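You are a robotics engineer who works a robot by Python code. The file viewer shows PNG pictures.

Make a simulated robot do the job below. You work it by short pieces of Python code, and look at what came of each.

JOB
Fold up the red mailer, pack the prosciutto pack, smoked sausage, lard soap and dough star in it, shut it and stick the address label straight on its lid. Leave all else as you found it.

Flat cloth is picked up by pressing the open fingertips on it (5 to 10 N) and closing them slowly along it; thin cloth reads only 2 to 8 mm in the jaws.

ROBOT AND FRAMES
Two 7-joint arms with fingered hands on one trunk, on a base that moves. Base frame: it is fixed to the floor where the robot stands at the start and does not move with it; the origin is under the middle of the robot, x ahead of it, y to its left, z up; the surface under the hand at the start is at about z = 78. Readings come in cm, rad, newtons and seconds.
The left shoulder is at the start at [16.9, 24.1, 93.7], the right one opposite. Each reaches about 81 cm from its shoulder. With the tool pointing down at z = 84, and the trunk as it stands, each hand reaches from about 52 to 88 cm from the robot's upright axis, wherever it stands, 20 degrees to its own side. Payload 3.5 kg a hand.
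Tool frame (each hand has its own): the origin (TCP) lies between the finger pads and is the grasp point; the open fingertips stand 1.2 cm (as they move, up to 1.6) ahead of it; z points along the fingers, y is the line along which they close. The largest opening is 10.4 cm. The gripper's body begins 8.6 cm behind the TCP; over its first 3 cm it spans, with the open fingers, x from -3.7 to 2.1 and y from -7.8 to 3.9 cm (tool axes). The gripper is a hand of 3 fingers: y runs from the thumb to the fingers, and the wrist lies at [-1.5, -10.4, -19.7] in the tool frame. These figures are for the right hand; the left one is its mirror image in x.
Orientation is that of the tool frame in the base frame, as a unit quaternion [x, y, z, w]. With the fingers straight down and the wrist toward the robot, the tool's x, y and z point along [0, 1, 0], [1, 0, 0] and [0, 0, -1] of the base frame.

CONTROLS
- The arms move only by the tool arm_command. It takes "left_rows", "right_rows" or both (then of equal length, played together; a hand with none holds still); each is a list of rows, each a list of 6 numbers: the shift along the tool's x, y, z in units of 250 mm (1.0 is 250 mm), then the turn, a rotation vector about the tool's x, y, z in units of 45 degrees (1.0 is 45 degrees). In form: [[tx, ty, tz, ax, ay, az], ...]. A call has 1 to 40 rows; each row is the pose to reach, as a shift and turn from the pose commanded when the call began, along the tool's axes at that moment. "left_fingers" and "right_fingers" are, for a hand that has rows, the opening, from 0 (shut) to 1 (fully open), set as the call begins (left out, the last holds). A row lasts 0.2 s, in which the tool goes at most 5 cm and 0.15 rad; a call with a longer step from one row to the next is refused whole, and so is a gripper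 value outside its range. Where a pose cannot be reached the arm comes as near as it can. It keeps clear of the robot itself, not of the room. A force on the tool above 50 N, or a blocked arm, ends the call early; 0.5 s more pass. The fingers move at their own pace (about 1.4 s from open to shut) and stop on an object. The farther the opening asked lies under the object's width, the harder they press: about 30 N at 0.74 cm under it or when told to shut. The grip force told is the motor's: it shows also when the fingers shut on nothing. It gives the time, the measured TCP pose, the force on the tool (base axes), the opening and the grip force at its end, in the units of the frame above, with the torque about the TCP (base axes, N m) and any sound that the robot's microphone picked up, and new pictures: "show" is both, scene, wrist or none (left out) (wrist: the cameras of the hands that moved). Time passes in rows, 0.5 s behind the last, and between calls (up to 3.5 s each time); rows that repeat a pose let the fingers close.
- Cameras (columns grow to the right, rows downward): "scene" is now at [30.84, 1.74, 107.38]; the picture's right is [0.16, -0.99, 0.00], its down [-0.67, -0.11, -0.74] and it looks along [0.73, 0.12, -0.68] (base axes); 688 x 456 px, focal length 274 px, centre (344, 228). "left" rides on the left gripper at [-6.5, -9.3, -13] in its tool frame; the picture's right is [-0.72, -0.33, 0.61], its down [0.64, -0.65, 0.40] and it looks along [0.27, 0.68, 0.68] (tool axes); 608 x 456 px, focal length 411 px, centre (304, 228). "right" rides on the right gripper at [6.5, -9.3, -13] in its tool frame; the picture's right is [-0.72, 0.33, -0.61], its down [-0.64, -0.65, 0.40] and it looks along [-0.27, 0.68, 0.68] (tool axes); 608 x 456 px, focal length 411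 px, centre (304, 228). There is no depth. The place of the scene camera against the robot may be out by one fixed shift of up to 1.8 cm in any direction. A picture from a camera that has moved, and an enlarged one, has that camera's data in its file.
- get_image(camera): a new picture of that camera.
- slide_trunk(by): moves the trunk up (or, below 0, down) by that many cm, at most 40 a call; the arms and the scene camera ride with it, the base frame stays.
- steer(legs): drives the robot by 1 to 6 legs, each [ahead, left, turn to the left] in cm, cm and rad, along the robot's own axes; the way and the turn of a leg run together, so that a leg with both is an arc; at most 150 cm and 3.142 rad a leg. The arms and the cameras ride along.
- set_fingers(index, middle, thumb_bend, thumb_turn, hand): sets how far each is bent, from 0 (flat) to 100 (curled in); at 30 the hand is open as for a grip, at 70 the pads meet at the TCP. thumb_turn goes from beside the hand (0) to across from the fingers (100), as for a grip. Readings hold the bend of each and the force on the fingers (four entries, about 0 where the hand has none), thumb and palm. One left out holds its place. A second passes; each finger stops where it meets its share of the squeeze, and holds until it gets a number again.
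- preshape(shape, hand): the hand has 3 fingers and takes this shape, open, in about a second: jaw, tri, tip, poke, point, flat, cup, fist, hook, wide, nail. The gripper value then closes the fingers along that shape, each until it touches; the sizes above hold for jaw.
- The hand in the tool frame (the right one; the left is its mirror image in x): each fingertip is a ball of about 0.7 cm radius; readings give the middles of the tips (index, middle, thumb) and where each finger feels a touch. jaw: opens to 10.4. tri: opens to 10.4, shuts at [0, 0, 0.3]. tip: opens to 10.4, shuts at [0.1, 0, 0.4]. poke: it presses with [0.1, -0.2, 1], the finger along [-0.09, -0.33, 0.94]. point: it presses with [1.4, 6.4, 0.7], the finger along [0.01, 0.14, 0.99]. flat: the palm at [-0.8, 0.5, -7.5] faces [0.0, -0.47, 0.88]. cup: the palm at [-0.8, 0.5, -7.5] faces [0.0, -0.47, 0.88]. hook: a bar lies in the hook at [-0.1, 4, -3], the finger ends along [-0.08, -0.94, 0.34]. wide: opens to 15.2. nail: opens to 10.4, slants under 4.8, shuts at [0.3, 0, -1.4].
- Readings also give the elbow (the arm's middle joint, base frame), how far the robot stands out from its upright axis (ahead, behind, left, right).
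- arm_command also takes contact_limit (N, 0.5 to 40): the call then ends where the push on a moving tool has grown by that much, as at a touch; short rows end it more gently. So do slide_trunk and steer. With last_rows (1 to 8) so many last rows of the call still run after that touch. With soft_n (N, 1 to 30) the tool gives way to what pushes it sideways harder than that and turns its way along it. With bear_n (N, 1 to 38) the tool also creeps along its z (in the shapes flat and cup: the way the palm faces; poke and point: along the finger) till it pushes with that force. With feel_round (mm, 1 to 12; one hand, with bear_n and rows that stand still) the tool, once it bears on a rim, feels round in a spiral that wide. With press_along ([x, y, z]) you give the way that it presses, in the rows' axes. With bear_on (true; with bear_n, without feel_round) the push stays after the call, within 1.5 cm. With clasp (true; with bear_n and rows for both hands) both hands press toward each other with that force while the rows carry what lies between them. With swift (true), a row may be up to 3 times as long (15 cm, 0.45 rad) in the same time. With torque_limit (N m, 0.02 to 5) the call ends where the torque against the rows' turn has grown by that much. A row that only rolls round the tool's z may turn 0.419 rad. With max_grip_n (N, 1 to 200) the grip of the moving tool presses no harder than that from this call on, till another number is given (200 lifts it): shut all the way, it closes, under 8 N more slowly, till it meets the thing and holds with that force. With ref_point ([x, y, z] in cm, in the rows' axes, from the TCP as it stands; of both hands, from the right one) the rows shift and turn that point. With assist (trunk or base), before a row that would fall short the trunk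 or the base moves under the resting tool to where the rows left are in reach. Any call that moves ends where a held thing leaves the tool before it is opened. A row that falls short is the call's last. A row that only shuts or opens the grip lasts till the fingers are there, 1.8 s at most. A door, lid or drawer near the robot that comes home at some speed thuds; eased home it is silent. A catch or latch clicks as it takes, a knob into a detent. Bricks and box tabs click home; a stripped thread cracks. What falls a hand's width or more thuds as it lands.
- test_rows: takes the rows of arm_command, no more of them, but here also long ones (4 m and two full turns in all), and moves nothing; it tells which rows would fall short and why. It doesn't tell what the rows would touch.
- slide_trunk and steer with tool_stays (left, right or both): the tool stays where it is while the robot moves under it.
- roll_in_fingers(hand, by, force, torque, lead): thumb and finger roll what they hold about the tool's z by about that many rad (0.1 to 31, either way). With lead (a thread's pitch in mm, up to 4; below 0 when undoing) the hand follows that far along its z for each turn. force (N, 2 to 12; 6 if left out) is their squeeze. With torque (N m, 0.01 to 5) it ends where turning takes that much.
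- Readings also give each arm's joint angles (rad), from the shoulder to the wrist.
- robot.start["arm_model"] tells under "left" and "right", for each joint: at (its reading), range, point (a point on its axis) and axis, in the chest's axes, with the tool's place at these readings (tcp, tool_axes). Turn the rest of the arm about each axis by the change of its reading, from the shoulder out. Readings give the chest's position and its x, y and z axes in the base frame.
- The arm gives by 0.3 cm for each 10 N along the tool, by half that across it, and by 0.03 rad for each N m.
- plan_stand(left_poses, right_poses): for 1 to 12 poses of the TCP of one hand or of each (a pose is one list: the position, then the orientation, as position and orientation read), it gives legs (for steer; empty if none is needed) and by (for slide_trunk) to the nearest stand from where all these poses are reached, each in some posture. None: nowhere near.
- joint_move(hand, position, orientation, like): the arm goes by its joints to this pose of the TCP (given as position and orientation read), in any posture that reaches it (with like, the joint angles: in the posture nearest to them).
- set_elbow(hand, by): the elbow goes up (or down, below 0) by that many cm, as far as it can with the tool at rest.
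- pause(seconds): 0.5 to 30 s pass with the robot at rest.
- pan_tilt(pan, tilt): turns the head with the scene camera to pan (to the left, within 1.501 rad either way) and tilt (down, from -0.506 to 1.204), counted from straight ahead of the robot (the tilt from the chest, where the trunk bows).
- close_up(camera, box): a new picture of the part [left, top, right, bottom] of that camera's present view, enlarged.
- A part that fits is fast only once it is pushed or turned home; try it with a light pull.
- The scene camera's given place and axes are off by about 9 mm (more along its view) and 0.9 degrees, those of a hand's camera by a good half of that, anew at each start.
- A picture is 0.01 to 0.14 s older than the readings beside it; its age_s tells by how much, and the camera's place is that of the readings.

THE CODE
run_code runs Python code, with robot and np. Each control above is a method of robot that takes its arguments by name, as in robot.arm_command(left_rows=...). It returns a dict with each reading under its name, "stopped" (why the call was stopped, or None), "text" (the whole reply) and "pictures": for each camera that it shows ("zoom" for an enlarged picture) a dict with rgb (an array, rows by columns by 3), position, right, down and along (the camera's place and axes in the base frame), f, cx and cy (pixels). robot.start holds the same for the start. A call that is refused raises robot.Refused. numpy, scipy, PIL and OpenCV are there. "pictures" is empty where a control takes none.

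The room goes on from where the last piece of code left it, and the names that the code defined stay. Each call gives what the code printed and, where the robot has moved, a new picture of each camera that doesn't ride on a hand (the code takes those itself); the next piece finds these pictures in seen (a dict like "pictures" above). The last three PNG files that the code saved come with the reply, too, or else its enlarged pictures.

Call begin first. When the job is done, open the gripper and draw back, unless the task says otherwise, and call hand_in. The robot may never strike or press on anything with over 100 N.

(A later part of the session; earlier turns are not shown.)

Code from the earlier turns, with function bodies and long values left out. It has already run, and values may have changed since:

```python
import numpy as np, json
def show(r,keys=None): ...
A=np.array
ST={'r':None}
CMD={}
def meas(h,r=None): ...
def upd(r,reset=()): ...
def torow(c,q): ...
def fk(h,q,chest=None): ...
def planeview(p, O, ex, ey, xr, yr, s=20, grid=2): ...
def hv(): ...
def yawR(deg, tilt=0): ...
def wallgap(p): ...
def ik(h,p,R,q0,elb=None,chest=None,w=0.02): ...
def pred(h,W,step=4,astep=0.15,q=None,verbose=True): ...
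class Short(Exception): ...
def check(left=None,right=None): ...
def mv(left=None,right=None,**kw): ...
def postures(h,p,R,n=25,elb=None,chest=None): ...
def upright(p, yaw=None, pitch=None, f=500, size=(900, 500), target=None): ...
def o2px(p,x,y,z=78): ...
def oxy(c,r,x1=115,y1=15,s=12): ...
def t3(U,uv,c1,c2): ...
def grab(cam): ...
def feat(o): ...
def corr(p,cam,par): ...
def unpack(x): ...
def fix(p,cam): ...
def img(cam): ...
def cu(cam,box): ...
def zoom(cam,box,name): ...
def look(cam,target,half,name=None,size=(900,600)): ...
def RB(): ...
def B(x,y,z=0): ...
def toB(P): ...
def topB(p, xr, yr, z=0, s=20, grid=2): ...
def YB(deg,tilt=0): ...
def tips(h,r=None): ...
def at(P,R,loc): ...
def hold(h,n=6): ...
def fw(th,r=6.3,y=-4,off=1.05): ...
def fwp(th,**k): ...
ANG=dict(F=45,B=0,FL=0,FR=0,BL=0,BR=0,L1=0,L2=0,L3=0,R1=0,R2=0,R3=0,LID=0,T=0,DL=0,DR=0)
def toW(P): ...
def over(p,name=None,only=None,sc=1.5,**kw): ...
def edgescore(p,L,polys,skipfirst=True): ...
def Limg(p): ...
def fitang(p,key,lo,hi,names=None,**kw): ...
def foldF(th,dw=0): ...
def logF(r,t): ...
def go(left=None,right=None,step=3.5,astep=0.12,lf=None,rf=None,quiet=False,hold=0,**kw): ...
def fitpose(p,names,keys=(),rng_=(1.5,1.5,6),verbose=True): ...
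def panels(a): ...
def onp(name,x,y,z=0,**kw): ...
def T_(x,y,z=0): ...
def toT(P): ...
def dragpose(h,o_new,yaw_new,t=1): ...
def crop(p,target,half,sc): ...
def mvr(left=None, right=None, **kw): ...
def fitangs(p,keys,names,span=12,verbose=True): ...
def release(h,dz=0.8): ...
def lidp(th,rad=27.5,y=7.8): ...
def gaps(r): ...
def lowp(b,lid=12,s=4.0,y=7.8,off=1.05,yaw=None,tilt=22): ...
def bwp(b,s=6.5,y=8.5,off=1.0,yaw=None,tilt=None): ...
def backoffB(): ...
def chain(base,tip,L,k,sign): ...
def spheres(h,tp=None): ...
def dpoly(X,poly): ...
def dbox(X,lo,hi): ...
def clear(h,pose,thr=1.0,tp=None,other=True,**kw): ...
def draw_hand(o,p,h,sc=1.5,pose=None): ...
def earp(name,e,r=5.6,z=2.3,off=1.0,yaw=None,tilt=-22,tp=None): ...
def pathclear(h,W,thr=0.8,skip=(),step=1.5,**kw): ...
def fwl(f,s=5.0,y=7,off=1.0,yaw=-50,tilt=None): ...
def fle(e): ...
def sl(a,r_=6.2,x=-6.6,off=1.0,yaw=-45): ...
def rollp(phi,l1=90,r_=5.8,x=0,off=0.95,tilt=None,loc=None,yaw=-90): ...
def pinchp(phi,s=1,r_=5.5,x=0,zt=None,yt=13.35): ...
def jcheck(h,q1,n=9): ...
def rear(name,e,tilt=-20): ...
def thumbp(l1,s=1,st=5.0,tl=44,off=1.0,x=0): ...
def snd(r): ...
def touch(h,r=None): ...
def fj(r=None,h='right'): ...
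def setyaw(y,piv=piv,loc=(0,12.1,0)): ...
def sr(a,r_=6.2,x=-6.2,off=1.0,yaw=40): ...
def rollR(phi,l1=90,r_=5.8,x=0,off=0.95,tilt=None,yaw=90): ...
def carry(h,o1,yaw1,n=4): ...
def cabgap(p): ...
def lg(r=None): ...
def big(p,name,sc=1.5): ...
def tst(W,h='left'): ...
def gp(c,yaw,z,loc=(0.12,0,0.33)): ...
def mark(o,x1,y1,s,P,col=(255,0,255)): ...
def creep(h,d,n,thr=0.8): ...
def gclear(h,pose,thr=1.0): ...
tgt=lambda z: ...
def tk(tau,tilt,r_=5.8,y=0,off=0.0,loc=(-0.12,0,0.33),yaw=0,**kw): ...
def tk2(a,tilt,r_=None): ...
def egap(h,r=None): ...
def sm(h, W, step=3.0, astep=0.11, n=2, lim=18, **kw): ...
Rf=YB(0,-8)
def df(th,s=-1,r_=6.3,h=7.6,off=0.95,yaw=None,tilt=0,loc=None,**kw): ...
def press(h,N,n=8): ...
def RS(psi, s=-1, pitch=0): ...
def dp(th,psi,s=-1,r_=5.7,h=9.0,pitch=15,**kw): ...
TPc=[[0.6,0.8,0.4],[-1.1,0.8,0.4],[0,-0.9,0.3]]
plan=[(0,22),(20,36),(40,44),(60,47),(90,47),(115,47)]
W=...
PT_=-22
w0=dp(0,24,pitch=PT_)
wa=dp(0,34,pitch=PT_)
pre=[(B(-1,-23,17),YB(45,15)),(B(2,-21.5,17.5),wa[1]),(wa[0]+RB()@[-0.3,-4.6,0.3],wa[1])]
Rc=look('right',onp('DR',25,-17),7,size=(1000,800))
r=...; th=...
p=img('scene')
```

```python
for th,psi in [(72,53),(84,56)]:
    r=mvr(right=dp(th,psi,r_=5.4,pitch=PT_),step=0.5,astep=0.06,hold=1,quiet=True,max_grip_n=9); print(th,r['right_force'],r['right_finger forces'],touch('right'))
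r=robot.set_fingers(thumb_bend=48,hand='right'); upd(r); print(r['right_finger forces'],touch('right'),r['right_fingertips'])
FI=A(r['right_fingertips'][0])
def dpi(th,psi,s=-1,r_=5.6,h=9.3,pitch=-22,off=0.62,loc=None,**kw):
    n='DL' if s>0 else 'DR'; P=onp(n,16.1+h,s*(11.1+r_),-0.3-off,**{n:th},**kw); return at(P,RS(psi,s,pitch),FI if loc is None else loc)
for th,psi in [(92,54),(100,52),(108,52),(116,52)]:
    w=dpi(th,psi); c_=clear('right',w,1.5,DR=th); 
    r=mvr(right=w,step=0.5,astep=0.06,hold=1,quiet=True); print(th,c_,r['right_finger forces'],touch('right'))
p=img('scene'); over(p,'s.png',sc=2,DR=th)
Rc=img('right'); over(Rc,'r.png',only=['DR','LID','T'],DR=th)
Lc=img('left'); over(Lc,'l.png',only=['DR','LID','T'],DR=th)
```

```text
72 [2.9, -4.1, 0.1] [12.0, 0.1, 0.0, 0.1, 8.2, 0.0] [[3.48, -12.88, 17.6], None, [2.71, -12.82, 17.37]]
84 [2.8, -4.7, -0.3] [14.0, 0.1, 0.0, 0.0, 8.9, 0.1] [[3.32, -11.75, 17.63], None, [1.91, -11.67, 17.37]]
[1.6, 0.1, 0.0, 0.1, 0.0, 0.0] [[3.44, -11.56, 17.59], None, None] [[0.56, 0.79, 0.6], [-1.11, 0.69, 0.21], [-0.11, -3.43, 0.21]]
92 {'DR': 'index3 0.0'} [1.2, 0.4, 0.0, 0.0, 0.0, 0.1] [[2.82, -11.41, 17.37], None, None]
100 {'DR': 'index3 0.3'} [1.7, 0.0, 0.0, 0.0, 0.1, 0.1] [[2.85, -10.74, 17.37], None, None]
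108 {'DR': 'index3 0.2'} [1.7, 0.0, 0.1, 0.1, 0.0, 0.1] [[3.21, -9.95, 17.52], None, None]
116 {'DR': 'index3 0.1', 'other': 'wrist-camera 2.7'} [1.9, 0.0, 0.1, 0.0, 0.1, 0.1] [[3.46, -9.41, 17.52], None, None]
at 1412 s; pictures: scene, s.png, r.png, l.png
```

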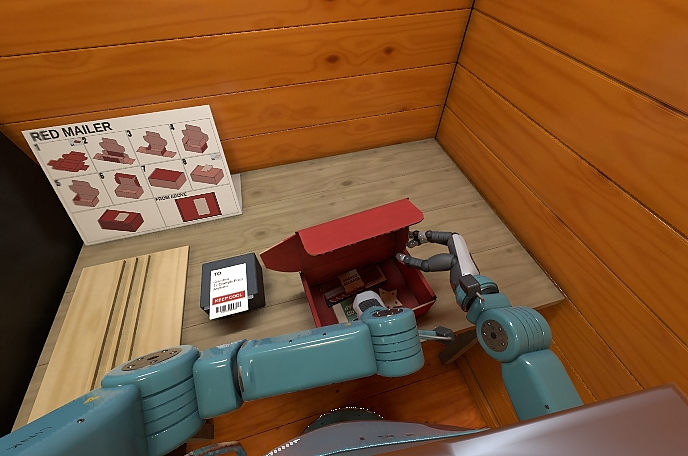

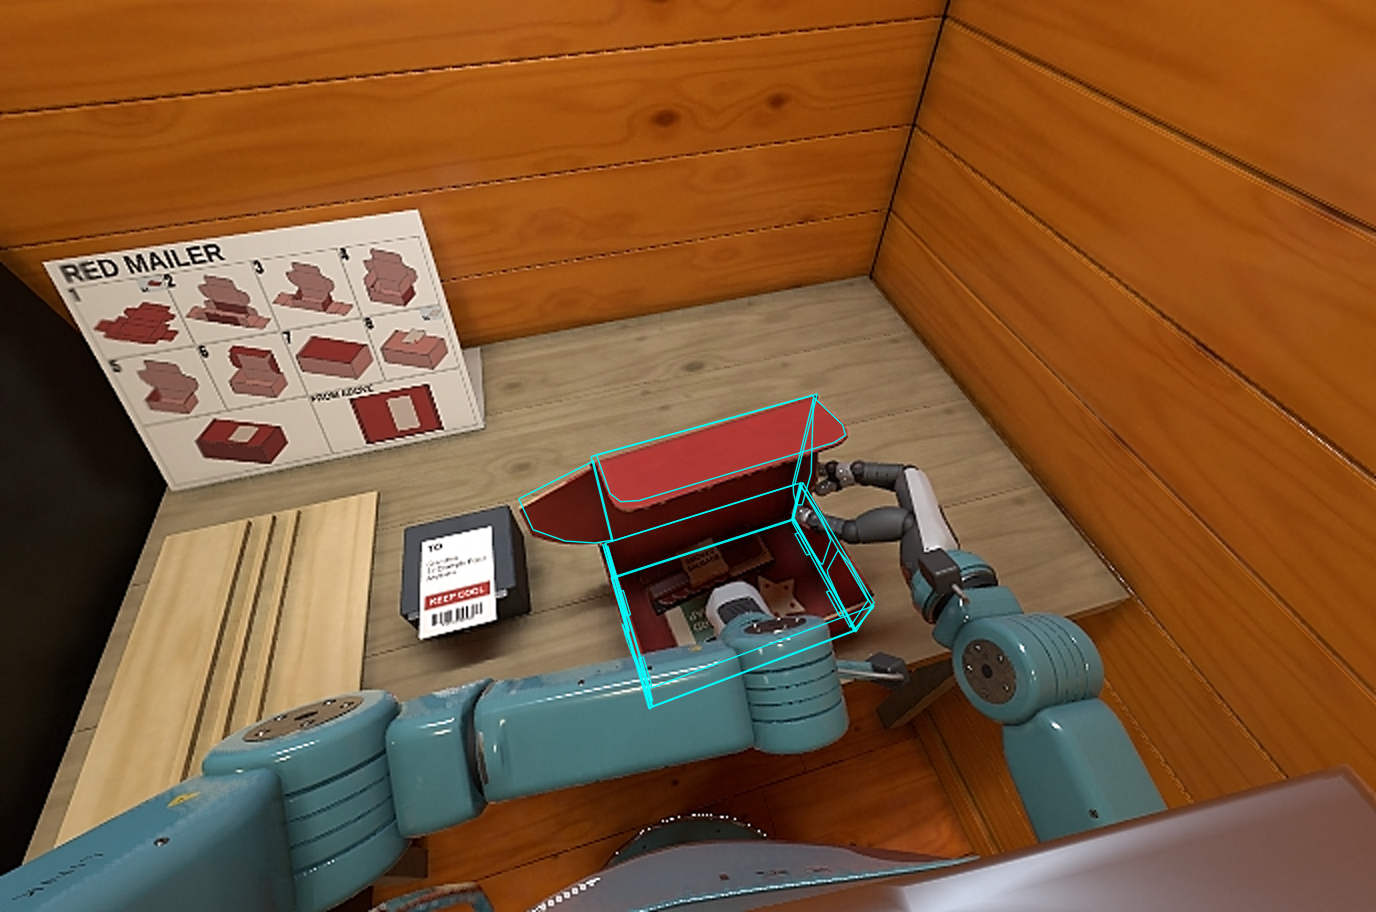

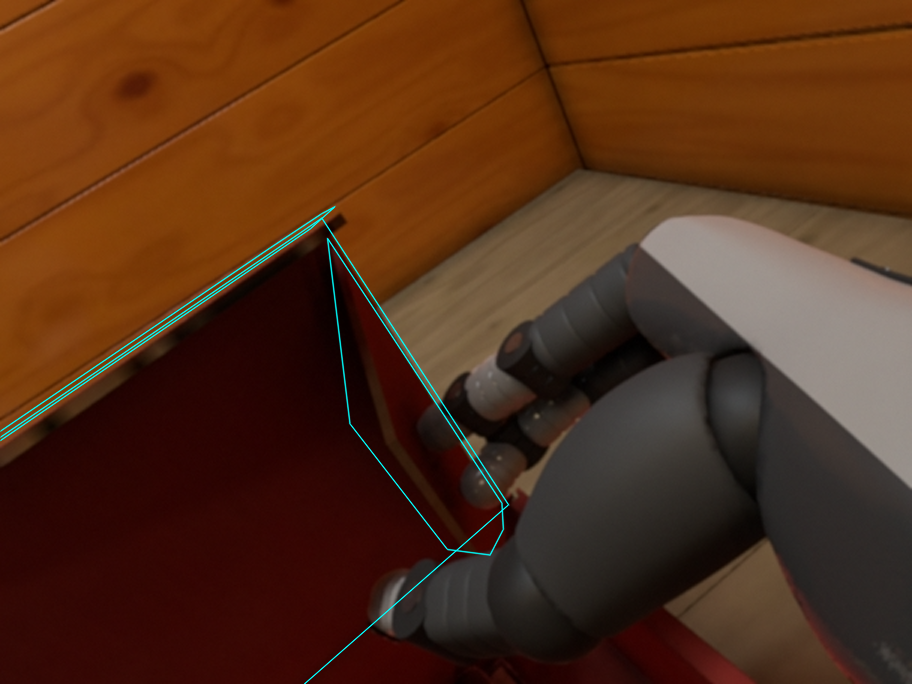

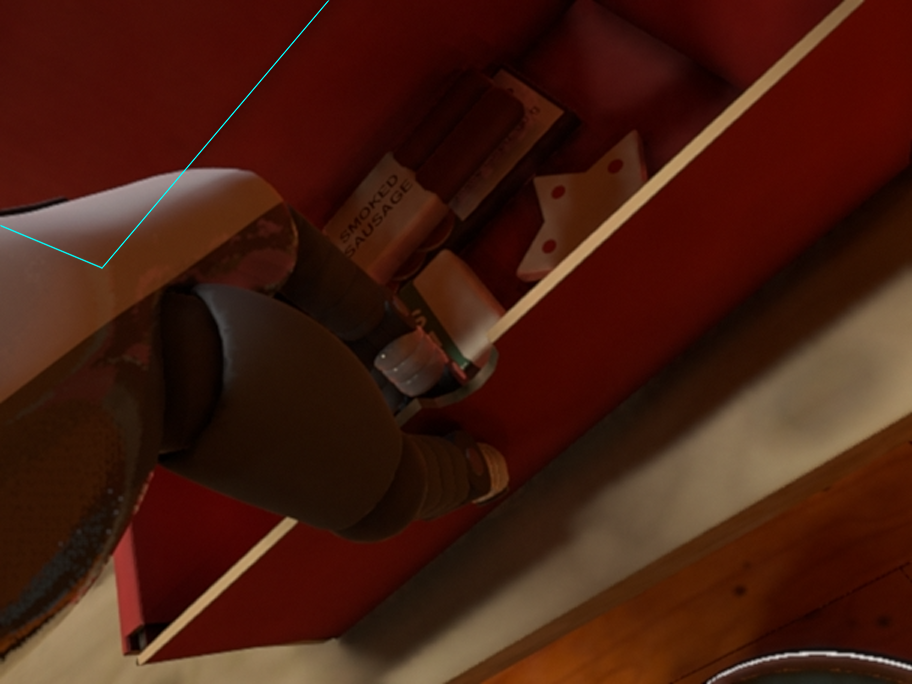

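```python
r=mvr(right=dpi(121,52),step=0.5,astep=0.06,hold=3,quiet=True); print(r['right_finger forces'],touch('right'))
for th in (108,98,92,86,80):
    r=mvr(right=dpi(th,52),step=0.6,astep=0.06,hold=1,quiet=True); print(th,r['right_finger forces'],touch('right'))
    if max(r['right_finger forces'])<0.2: break
r=mvr(right=dpi(78,52),quiet=True)
Rc=img('right'); ANG['DR']=85; ANG['T']=77; fitangs(Rc,['DR'],['DR'],span=10); over(Rc,'r.png',only=['DR','LID','T'])
Zs=look('scene',B(3,-10,16),10); over(Zs,'z.png',sc=1.3)
```

```text
[1.6, 0.0, 0.0, 0.0, 0.1, 0.1] [[3.68, -8.79, 17.5], None, None]
108 [0.8, 0.1, 0.1, 0.0, 0.0, 0.0] [[3.45, -10.04, 17.51], None, None]
98 [0.1, 0.4, 0.1, 0.1, 0.0, 0.1] [None, [2.1, -10.73, 16.01], None]
92 [0.1, 0.4, 0.0, 0.0, 0.1, 0.0] [None, [2.02, -11.42, 15.93], None]
86 [0.0, 0.1, 0.1, 0.1, 0.1, 0.1] []
{'DR': 82.1} score 0.27
at 1417 s; pictures: scene, r.png, z.png
```

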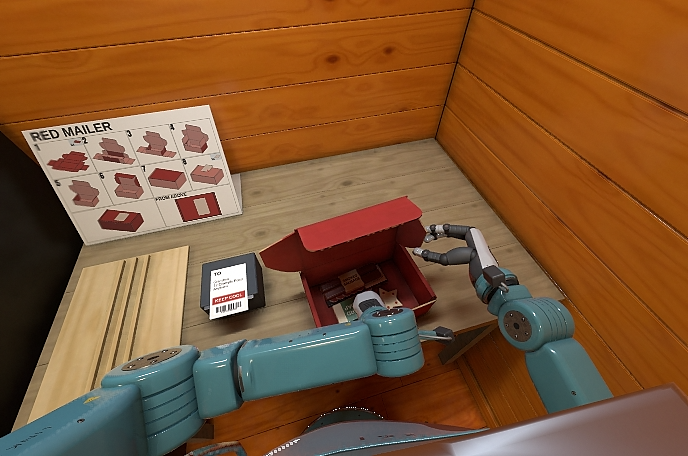

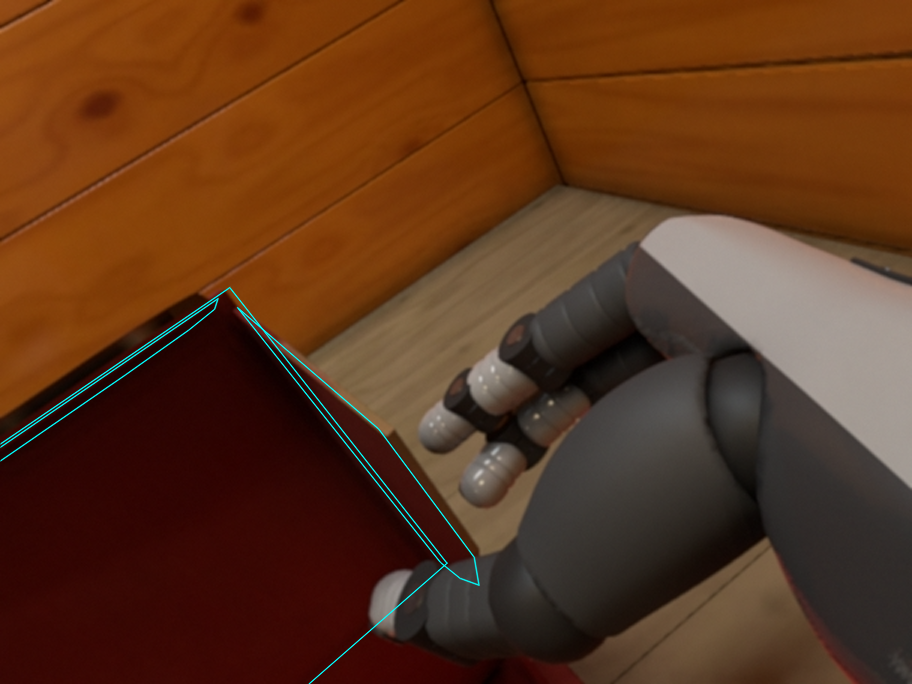

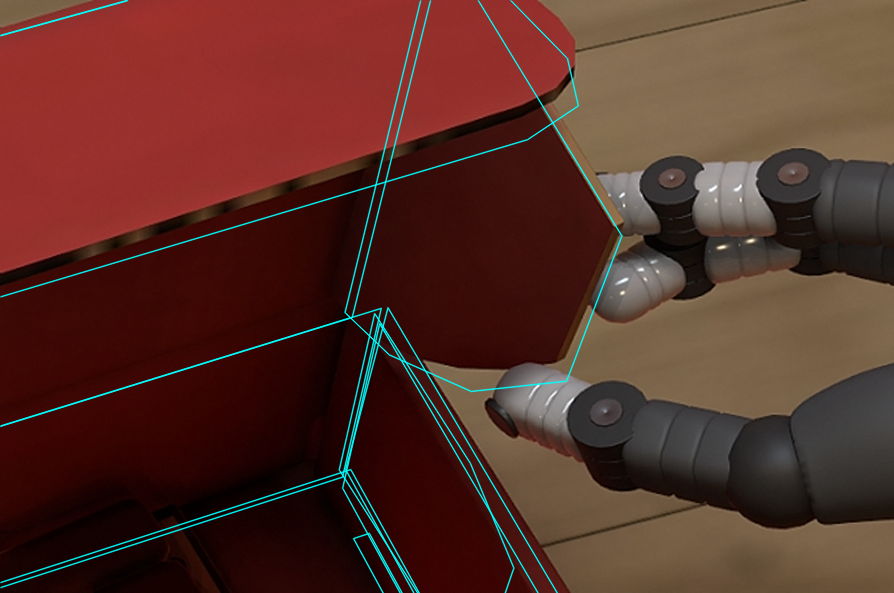

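```python
r=mvr(right=[dpi(t,52) for t in (90,100,110,120)]+[dpi(128,49)],step=0.6,astep=0.06,hold=3,quiet=True); print(r['right_finger forces'],touch('right'),clear('right',CMD['right'],1.5,DR=125))
r=mvr(right=[dpi(t,52) for t in (116,104,92,82)],step=0.6,hold=2,quiet=True); print(r['right_finger forces'])
Rc=img('right'); ANG['DR']=88; ANG['T']=74; fitangs(Rc,['DR'],['DR'],span=8)
Rz=look('right',onp('DR',25,-15),9,size=(1000,800)); over(Rz,'r.png',sc=1,only=['DR','LID','T','R3','R1'])
Zs=look('scene',B(3,-10,16),10); over(Zs,'z.png',sc=1.3)
```

```text
[1.4, 0.0, 0.0, 0.0, 0.0, 0.0] [[4.41, -8.39, 17.55], None, None] {'DR': 'index3 -0.3', 'other': 'wrist-camera 2.6'}
[0.1, 0.0, 0.0, 0.0, 0.1, 0.0]
{'DR': 91.9} score 0.27
at 1423 s; pictures: scene, r.png, z.png
```

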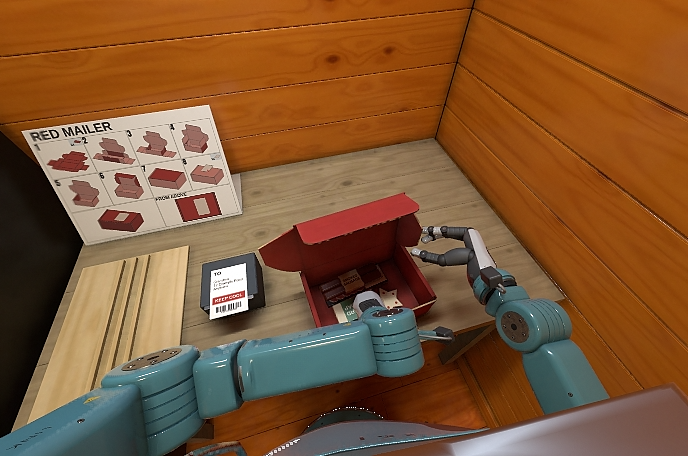

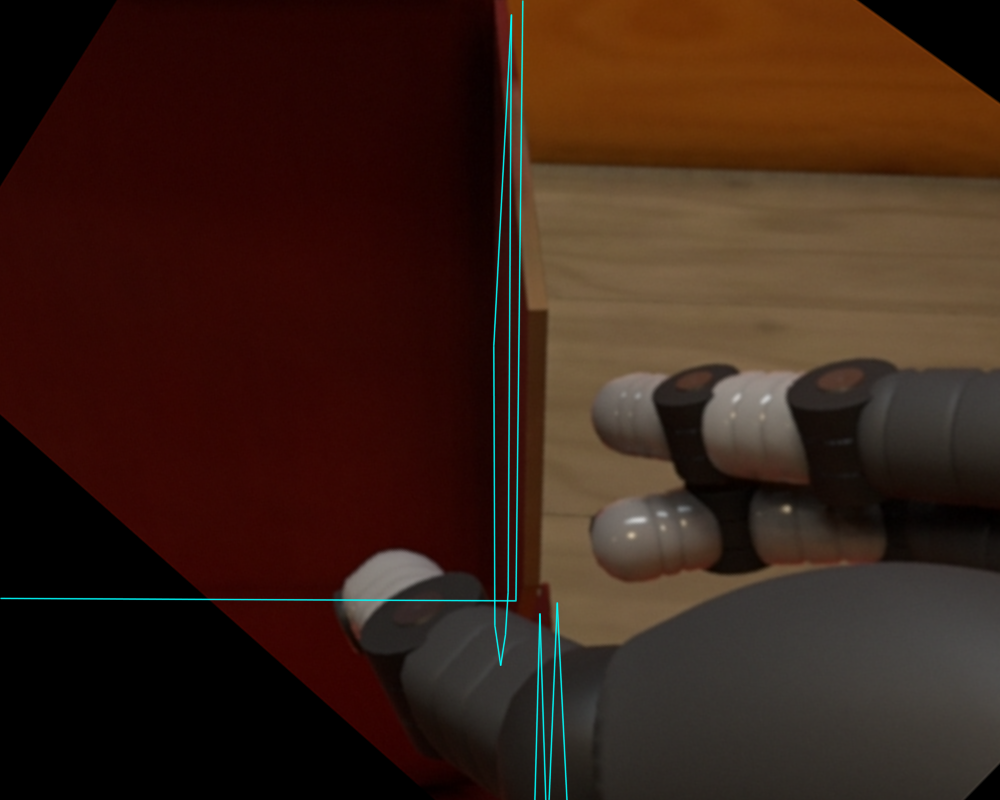

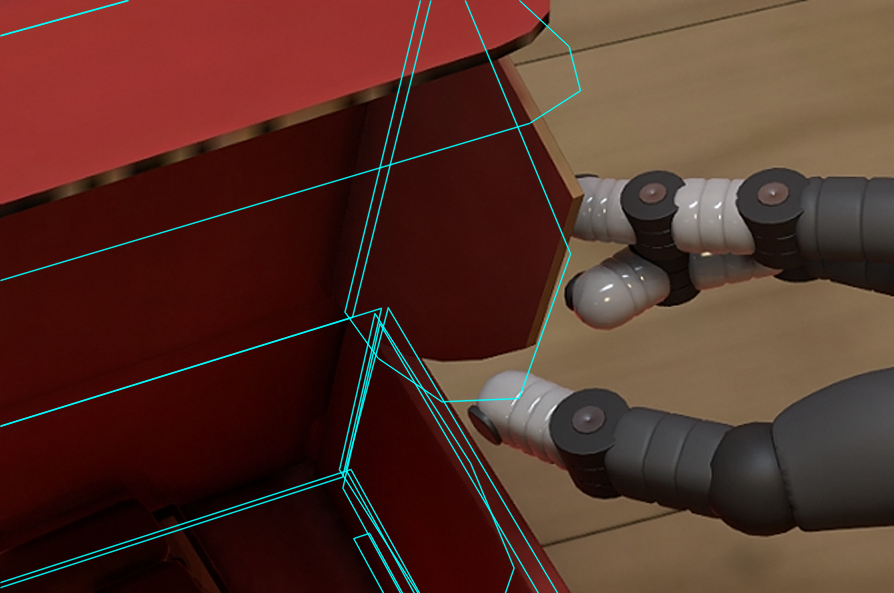

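```python
ANG['DR']=85.5
p0,R0=CMD['right']
r=mvr(right=[(p0+RB()@[-4.5,-2,0],R0)],step=1.5,max_grip_n=200,quiet=True)
r=robot.preshape(shape='jaw',hand='right'); upd(r)
# left lets go
p0,R0=meas('left'); r=mvr(left=(p0+[0,0,0.1],R0),step=0.3,hold=1,quiet=True); print(r['left_force'])
r=mvr(left=CMD['left'],lf=0.42,hold=4,max_grip_n=200,quiet=True); CMD['left']=meas('left')
r=sm('left',[(B(-8.1,2,11.5),Rf),(B(-6,14,14),YB(-20,0)),(B(-2,22,17),YB(-45,15))],step=3)
p=img('scene'); fitpose(p,['L1','R1','L3','R3','F','base','DL'],rng_=(0.3,0.4,1)); ANG['LID']=-2; fitangs(p,['LID','T'],['LID','T','DL'],span=5); over(p,'s.png',sc=2)
W=[(B(-6,-14,15),YB(20,10)),(B(-8.1,-3,11.3),YB(0,-8))]
print(pathclear('right',W,1.5),check(right=W+[(B(-8.1,-2,4.8),YB(0,-8))]))
```

```text
[0.1, 0.6, 0.0]
resync left 0.46 0.012
Traceback (most recent call last):
  File "code219", line 8, in <module>
    r=sm('left',[(B(-8.1,2,11.5),Rf),(B(-6,14,14),YB(-20,0)),(B(-2,22,17),YB(-45,15))],step=3)
  File "code205", line 8, in sm
    if not ok: raise Short(t)
               ^^^^^^^^^^^^^^
Short: left hand would fall short: row 4, 5, 6, 7, 8 (row 4: the arm would meet the robot's body; short by 3.7 cm and 0.105 rad; another posture of the arm reaches the last pose; with assist the robot looks for a place from which the rows are in reach)
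left fingertips at the last pose, as now bent (base frame): [[60.6, 9.2, 95.8], [61.5, 10.6, 95.8], [56.2, 12.9, 94.4]]
at 1429 s; pictures: scene
```

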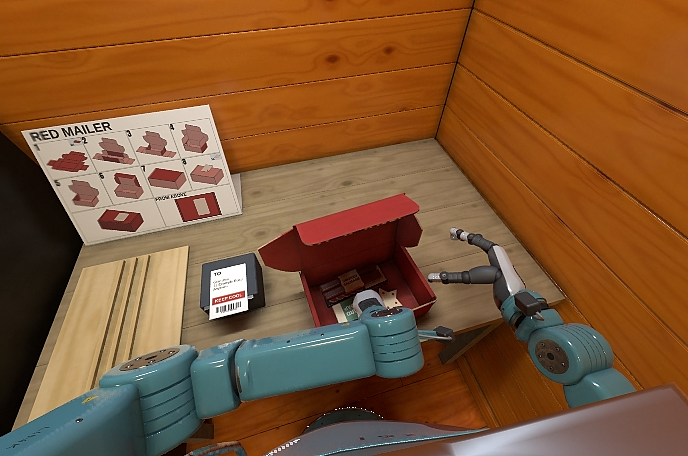

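```python
r=mvr(left=(B(-8.1,2,11.3),Rf),step=2,quiet=True)
r=robot.steer(legs=[[-7,0,0]],tool_stays='both'); upd(r); print(r['stopped'],r['robot x, y, heading'],gaps(r),lg())
r=sm('left',[(B(-6,14,14),YB(-20,0)),(B(-2,22,17),YB(-45,15))],step=3)
p=img('scene'); fitpose(p,['L1','R1','L3','R3','F','base','DL'],rng_=(0.3,0.4,1)); ANG['LID']=-2; fitangs(p,['LID','T'],['LID','T','DL'],span=5); over(p,'s.png',sc=2)
W=[(B(-6,-14,15),YB(20,10)),(B(-8.1,-3,11.3),YB(0,-8))]
print(pathclear('right',W,1.5),check(right=W+[(B(-8.1,-2,4.8),YB(0,-8))]))
```

```text
None [18.97, -1.2, 0.048] (np.float64(31.6), np.float64(28.7)) cab elb 41.3 wrist 69.2
resync left 0.48 0.009
left done; least elbow gap 13.6 elb [31.64, 44.57, 109.69]
fit [64.28 -9.44 78.3 ] 10.62 {} score 0.43
{'LID': -2.4, 'T': 72.5} score 0.38
{'DR': 'middle2 0.5'} (True, 'every row is in reach\nright fingertips at the last pose, as now bent (base frame): [[62.2, -11.1, 81.9], [62.6, -12.8, 81.8], [50.9, -13.8, 83.6]]')
at 1437 s; pictures: scene, s.png
```

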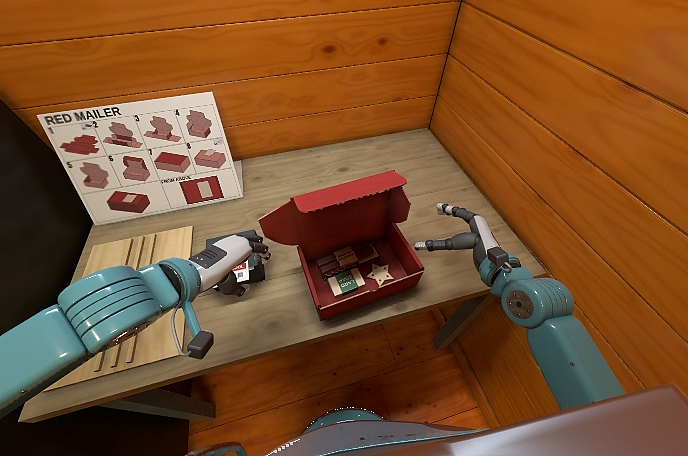

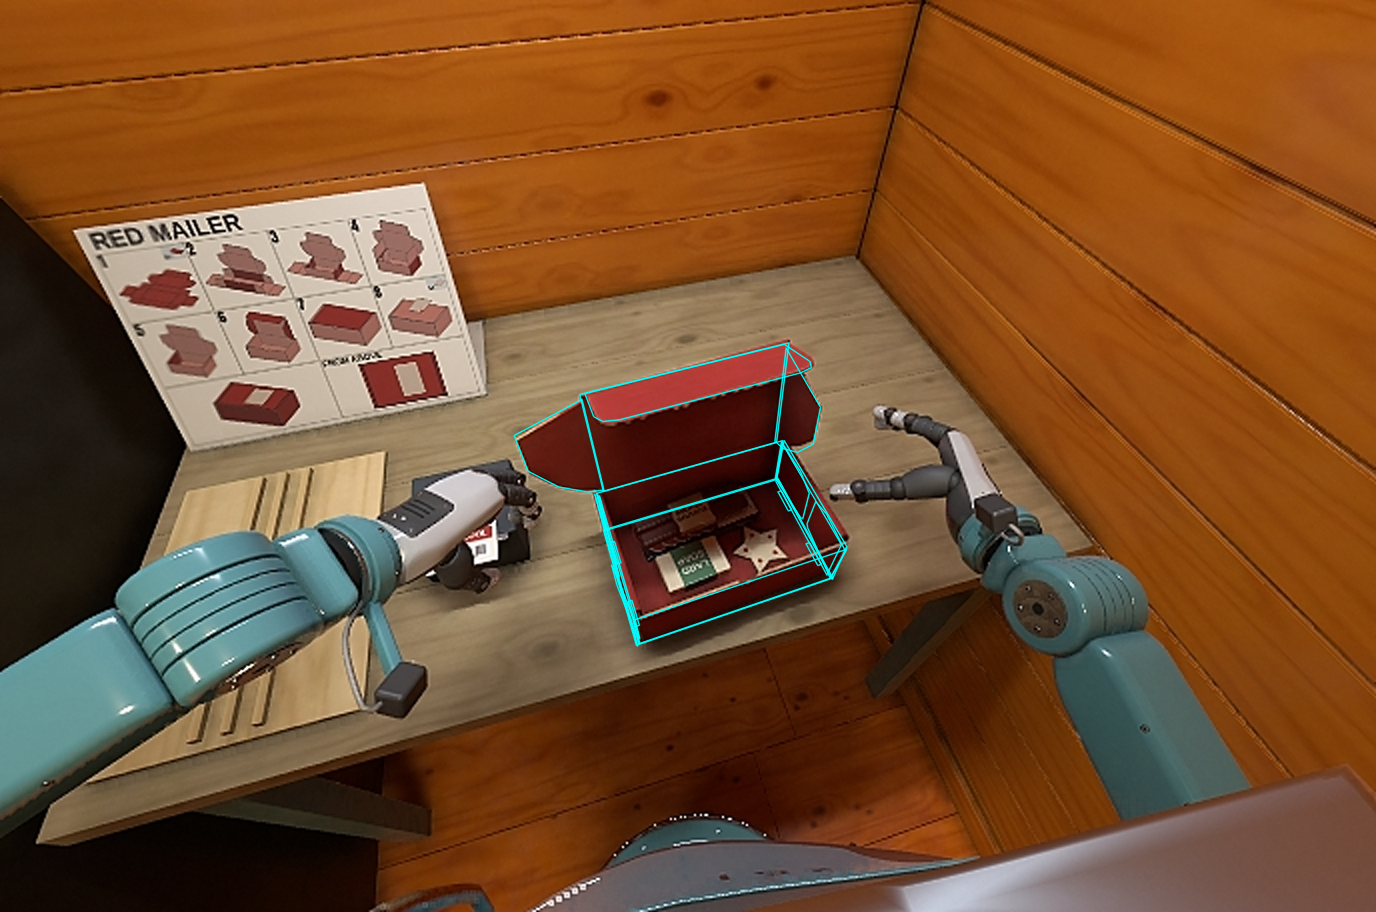

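```python
print(FI)
p=look('scene',B(0,0,10),30,'a.png'); over(p,'b.png',sc=1.3)
l=look('left',B(5,10,14),20,'c.png')
```

```text
[0.56 0.79 0.6 ]
at 1437 s; pictures: a.png, b.png, c.png
```

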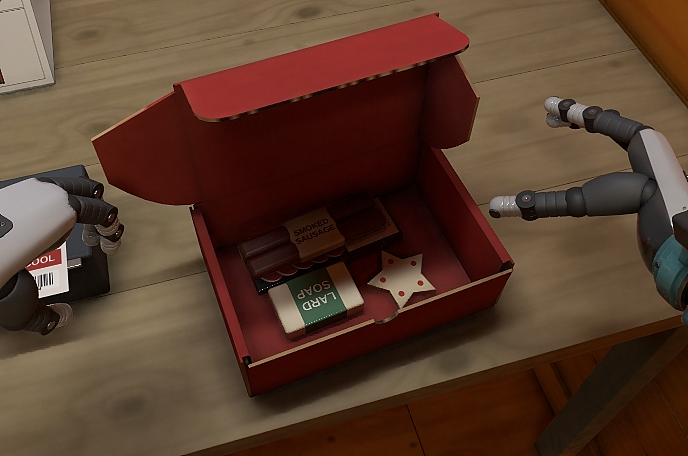

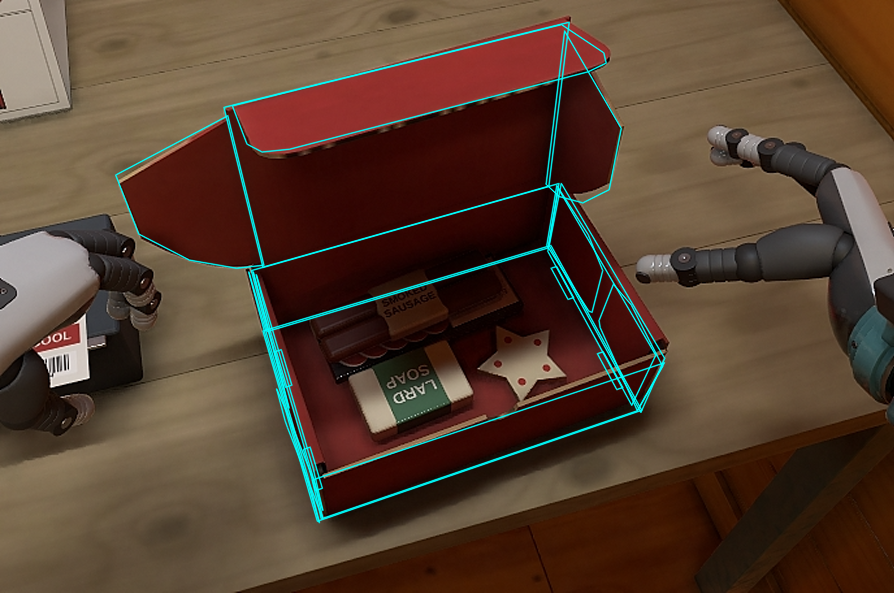

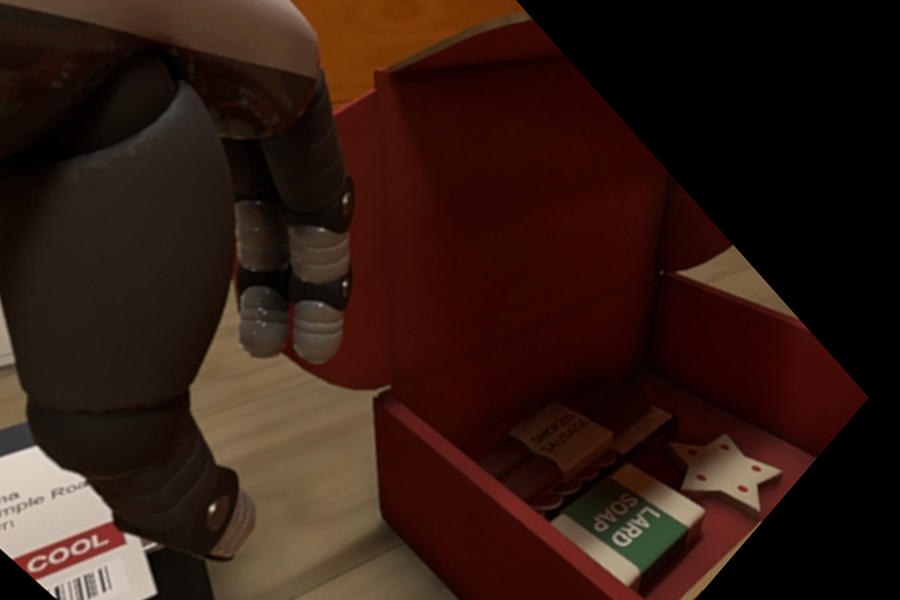

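```python
p0,R0=CMD['right']
W=[(B(-4.5,-14.5,17),R0)]
print(toB(p0))
r=mv(right=W,rf=0.35,hold=3)
W=[(B(-6.5,-13,15.5),YB(20,10)),(B(-8.1,-3,11.8),YB(0,-8))]
print(pathclear('right',W,thr=2.0)); tst(W,'right')
FIL=FI*[-1,1,1]
for q in [dp(0,30,s=1,r_=5.4,pitch=-22),dp(48,48,s=1,r_=5.4,pitch=-22),dp(84,56,s=1,r_=5.4,pitch=-22),dpi(128,49,s=1,loc=FIL)]:
    print(toB(q[0]).round(1),(RB().T@q[1])[:,2].round(2)); tst([q],'left')
```

```text
[ -2.69 -14.89  17.03]
L p=[58.43 11.04 95.56] F=[-0.2 -0.5 -0.1] w=4.26 ff=[0.  0.  0.  0.1 0.  0. ] elb=[ 31.88  44.35 109.14]
R p=[ 62.51 -24.3   95.17] F=[-0.9  0.1 -0.1] w=3.68 ff=[0.1 0.  0.  0.  0.1 0. ] elb=[ 14.24 -32.44 101.15]
right joints allow a turn about the tool's z of: [0.698, -5.411]
stops so far: 3
{}
True  q [ 0.29  0.51 -0.68  2.2   0.23 -1.6   0.71] elb [ 33. -38. 102.] cab 96 77
[ 8.6 16.7 17.3] [ 0.46 -0.8  -0.37]
True  q [-0.02  0.02 -0.29  1.88 -0.12 -0.53  1.44] elb [22. 23. 98.] cab 34 44
[ 4.5 14.9 17.5] [ 0.69 -0.62 -0.37]
True  q [-0.26 -0.39 -0.3   1.91 -0.93 -0.46  1.83] elb [ 17.  10. 102.] cab 46 53
[ 3.2 11.8 17.6] [ 0.77 -0.52 -0.37]
True  q [-0.23 -0.39 -0.48  1.79 -1.41 -0.69  2.33] elb [ 17.  10. 102.] cab 46 59
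[ 2.8  8.2 17.4] [ 0.7  -0.61 -0.37]
True  q [-0.21 -0.39 -0.5   1.75 -1.34 -0.62  2.25] elb [ 18.  10. 102.] cab 46 60
at 1439 s; pictures: scene
```

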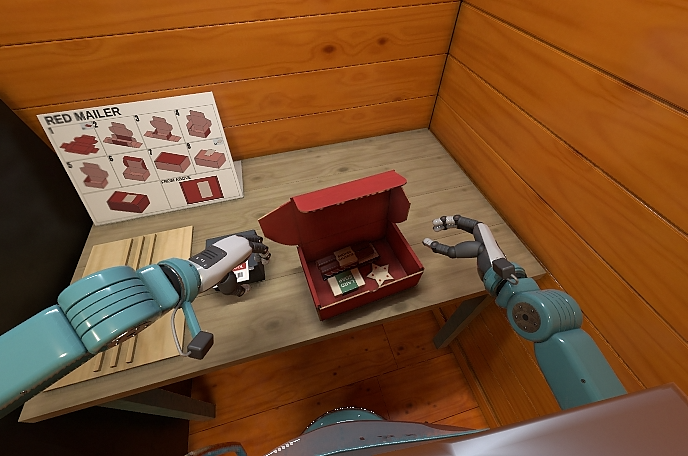

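```python
r=sm('right',W)
print(toB(tips('right')).round(1))
look('right',B(-8,-2,7),10,'a.png'); p=look('scene',B(-4,0,10),22,'b.png')
```

```text
right done; least elbow gap 17.3 elb [28.14, -29.28, 98.84]
[[ -5.4  -2.2  10.8]
 [ -5.5  -3.9  10.8]
 [-10.5  -2.8  11.7]]
at 1448 s; pictures: scene, a.png, b.png
```

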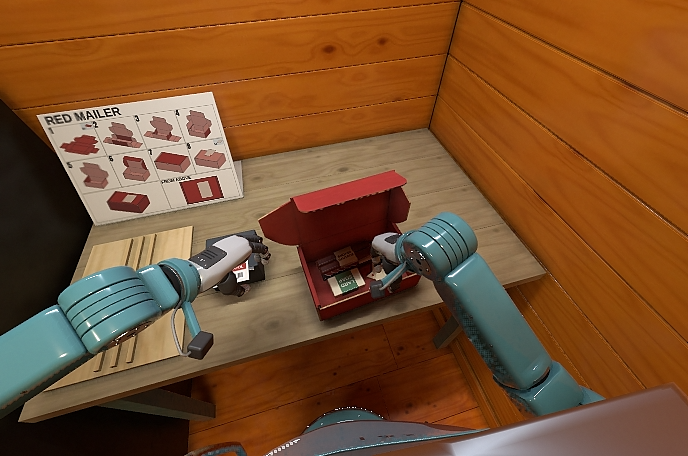

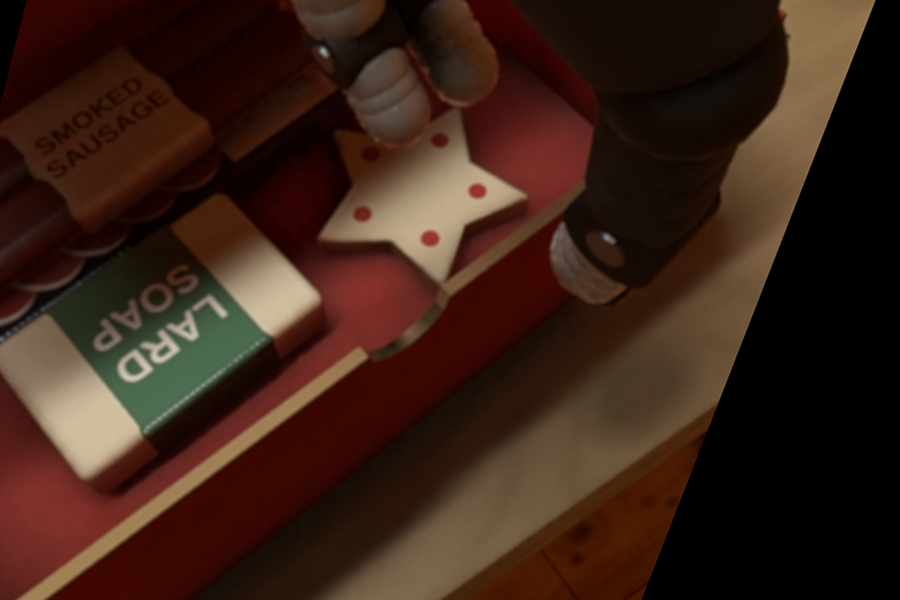

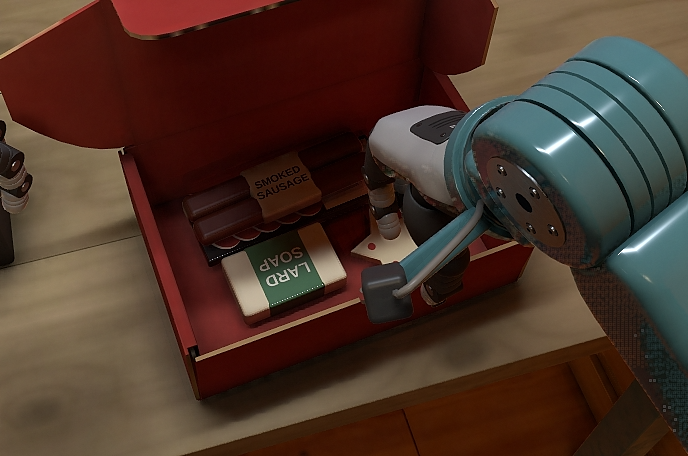

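```python
r=mv(right=(B(-8.1,-3,4.9),YB(0,-8)),step=1.5,contact_limit=6)
if not r['stopped']:
    r=mv(right=CMD['right'],rf=0,max_grip_n=22,hold=5)
    print(touch('right'))
    print(press('right',15))
    show(ST['r'])
```

```text
L p=[58.43 11.07 95.56] F=[-0.6 -0.3  0.6] w=4.26 ff=[0.  0.  0.  0.  0.  0.1] elb=[ 32.07  44.36 109.65]
R p=[ 56.79 -13.71  83.  ] F=[0.1 0.1 0.3] w=3.68 ff=[0. 0. 0. 0. 0. 0.] elb=[ 25.72 -30.4   98.82]
right joints allow a turn about the tool's z of: [0.524, -3.84]
stops so far: 3
L p=[58.43 11.06 95.56] F=[ 0.2 -0.7  0. ] w=4.26 ff=[0.1 0.  0.  0.  0.  0. ] elb=[ 32.07  44.36 109.65]
R p=[ 56.78 -13.73  83.  ] F=[-0.1 -1.3 -0.5] w=0.42 ff=[11.8  6.1  0.   0.  18.6  0. ] elb=[ 25.94 -30.53  98.75]
right joints allow a turn about the tool's z of: [0.524, -3.84]
stops so far: 3
[[-7.79, -2.22, 4.25], [-7.84, -4.01, 4.25], [-8.17, -2.84, 4.56]]
[-3.1, -2.3, 15.2]
L p=[58.5  11.26 95.46] F=[-0.4 -0.8 -0.6] w=4.26 ff=[0.1 0.  0.  0.  0.  0.1] elb=[ 32.07  44.36 109.65]
R p=[ 57.02 -13.71  82.84] F=[-3.1 -2.3 15.2] w=0.53 ff=[13.   5.7  0.1  0.1 20.8  0. ] elb=[ 25.82 -30.39  99.05]
right joints allow a turn about the tool's z of: [0.524, -3.84]
stops so far: 3
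at 1457 s; pictures: scene
```

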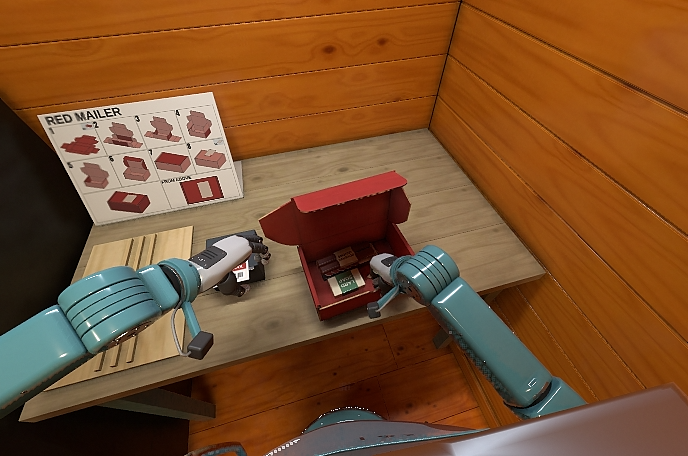

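```python
q=dp(0,34,s=1,pitch=-22); q0=(q[0]+RB()@A([0,4.6,0]),q[1])
W=[(B(1,23,17.5),RS(36,1,-35)),q0]
print(toB(q0[0]),pathclear('left',W,thr=2.0)); tst(W,'left')
```

```text
[ 8.58 21.62 17.26] {'DL': 'thumb3 1.7'}
True  q [-0.03  0.19 -0.32  1.94 -0.25 -0.55  1.74] elb [22. 28. 99.] cab 29 41
at 1457 s; pictures: scene
```

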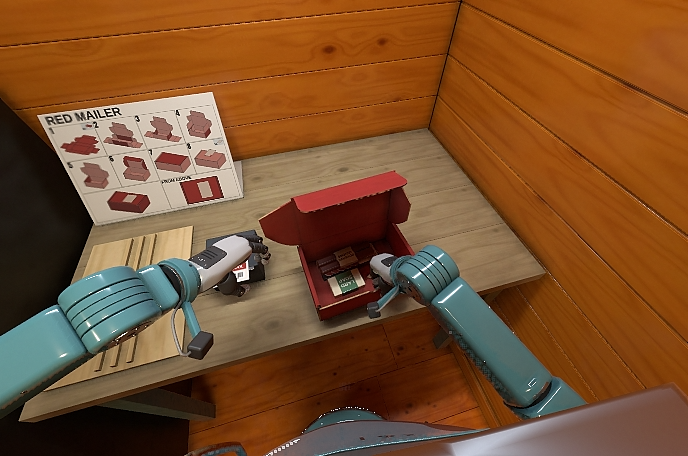

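```python
r=sm('left',W); show(r)
print(toB(tips('left')).round(1))
u=look('left',B(8.5,17,17),12,'a.png'); p=look('scene',B(5,12,14),20); over(p,'b.png',sc=1.3,only=['DL','LID','T'])
p=img('left'); over(p,'c.png',only=['DL','LID','T'])
```

```text
left done; least elbow gap 26.2 elb [21.44, 28.07, 98.68]
L p=[68.79 13.64 95.39] F=[ 0.3 -0.6 -0.3] w=4.26 ff=[0.1 0.1 0.  0.  0.  0. ] elb=[21.44 28.07 98.68]
R p=[ 57.05 -13.71  82.82] F=[-0.4 -1.1 13.2] w=0.49 ff=[13.4  6.8  0.   0.  20.3  0.1] elb=[ 26.22 -30.73  98.74]
left joints allow a turn about the tool's z of: [5.411, -1.047]
stops so far: 3
[[11.5 22.9 17.5]
 [11.1 23.5 15.9]
 [ 6.5 20.  17. ]]
at 1466 s; pictures: scene, a.png, b.png, c.png
```

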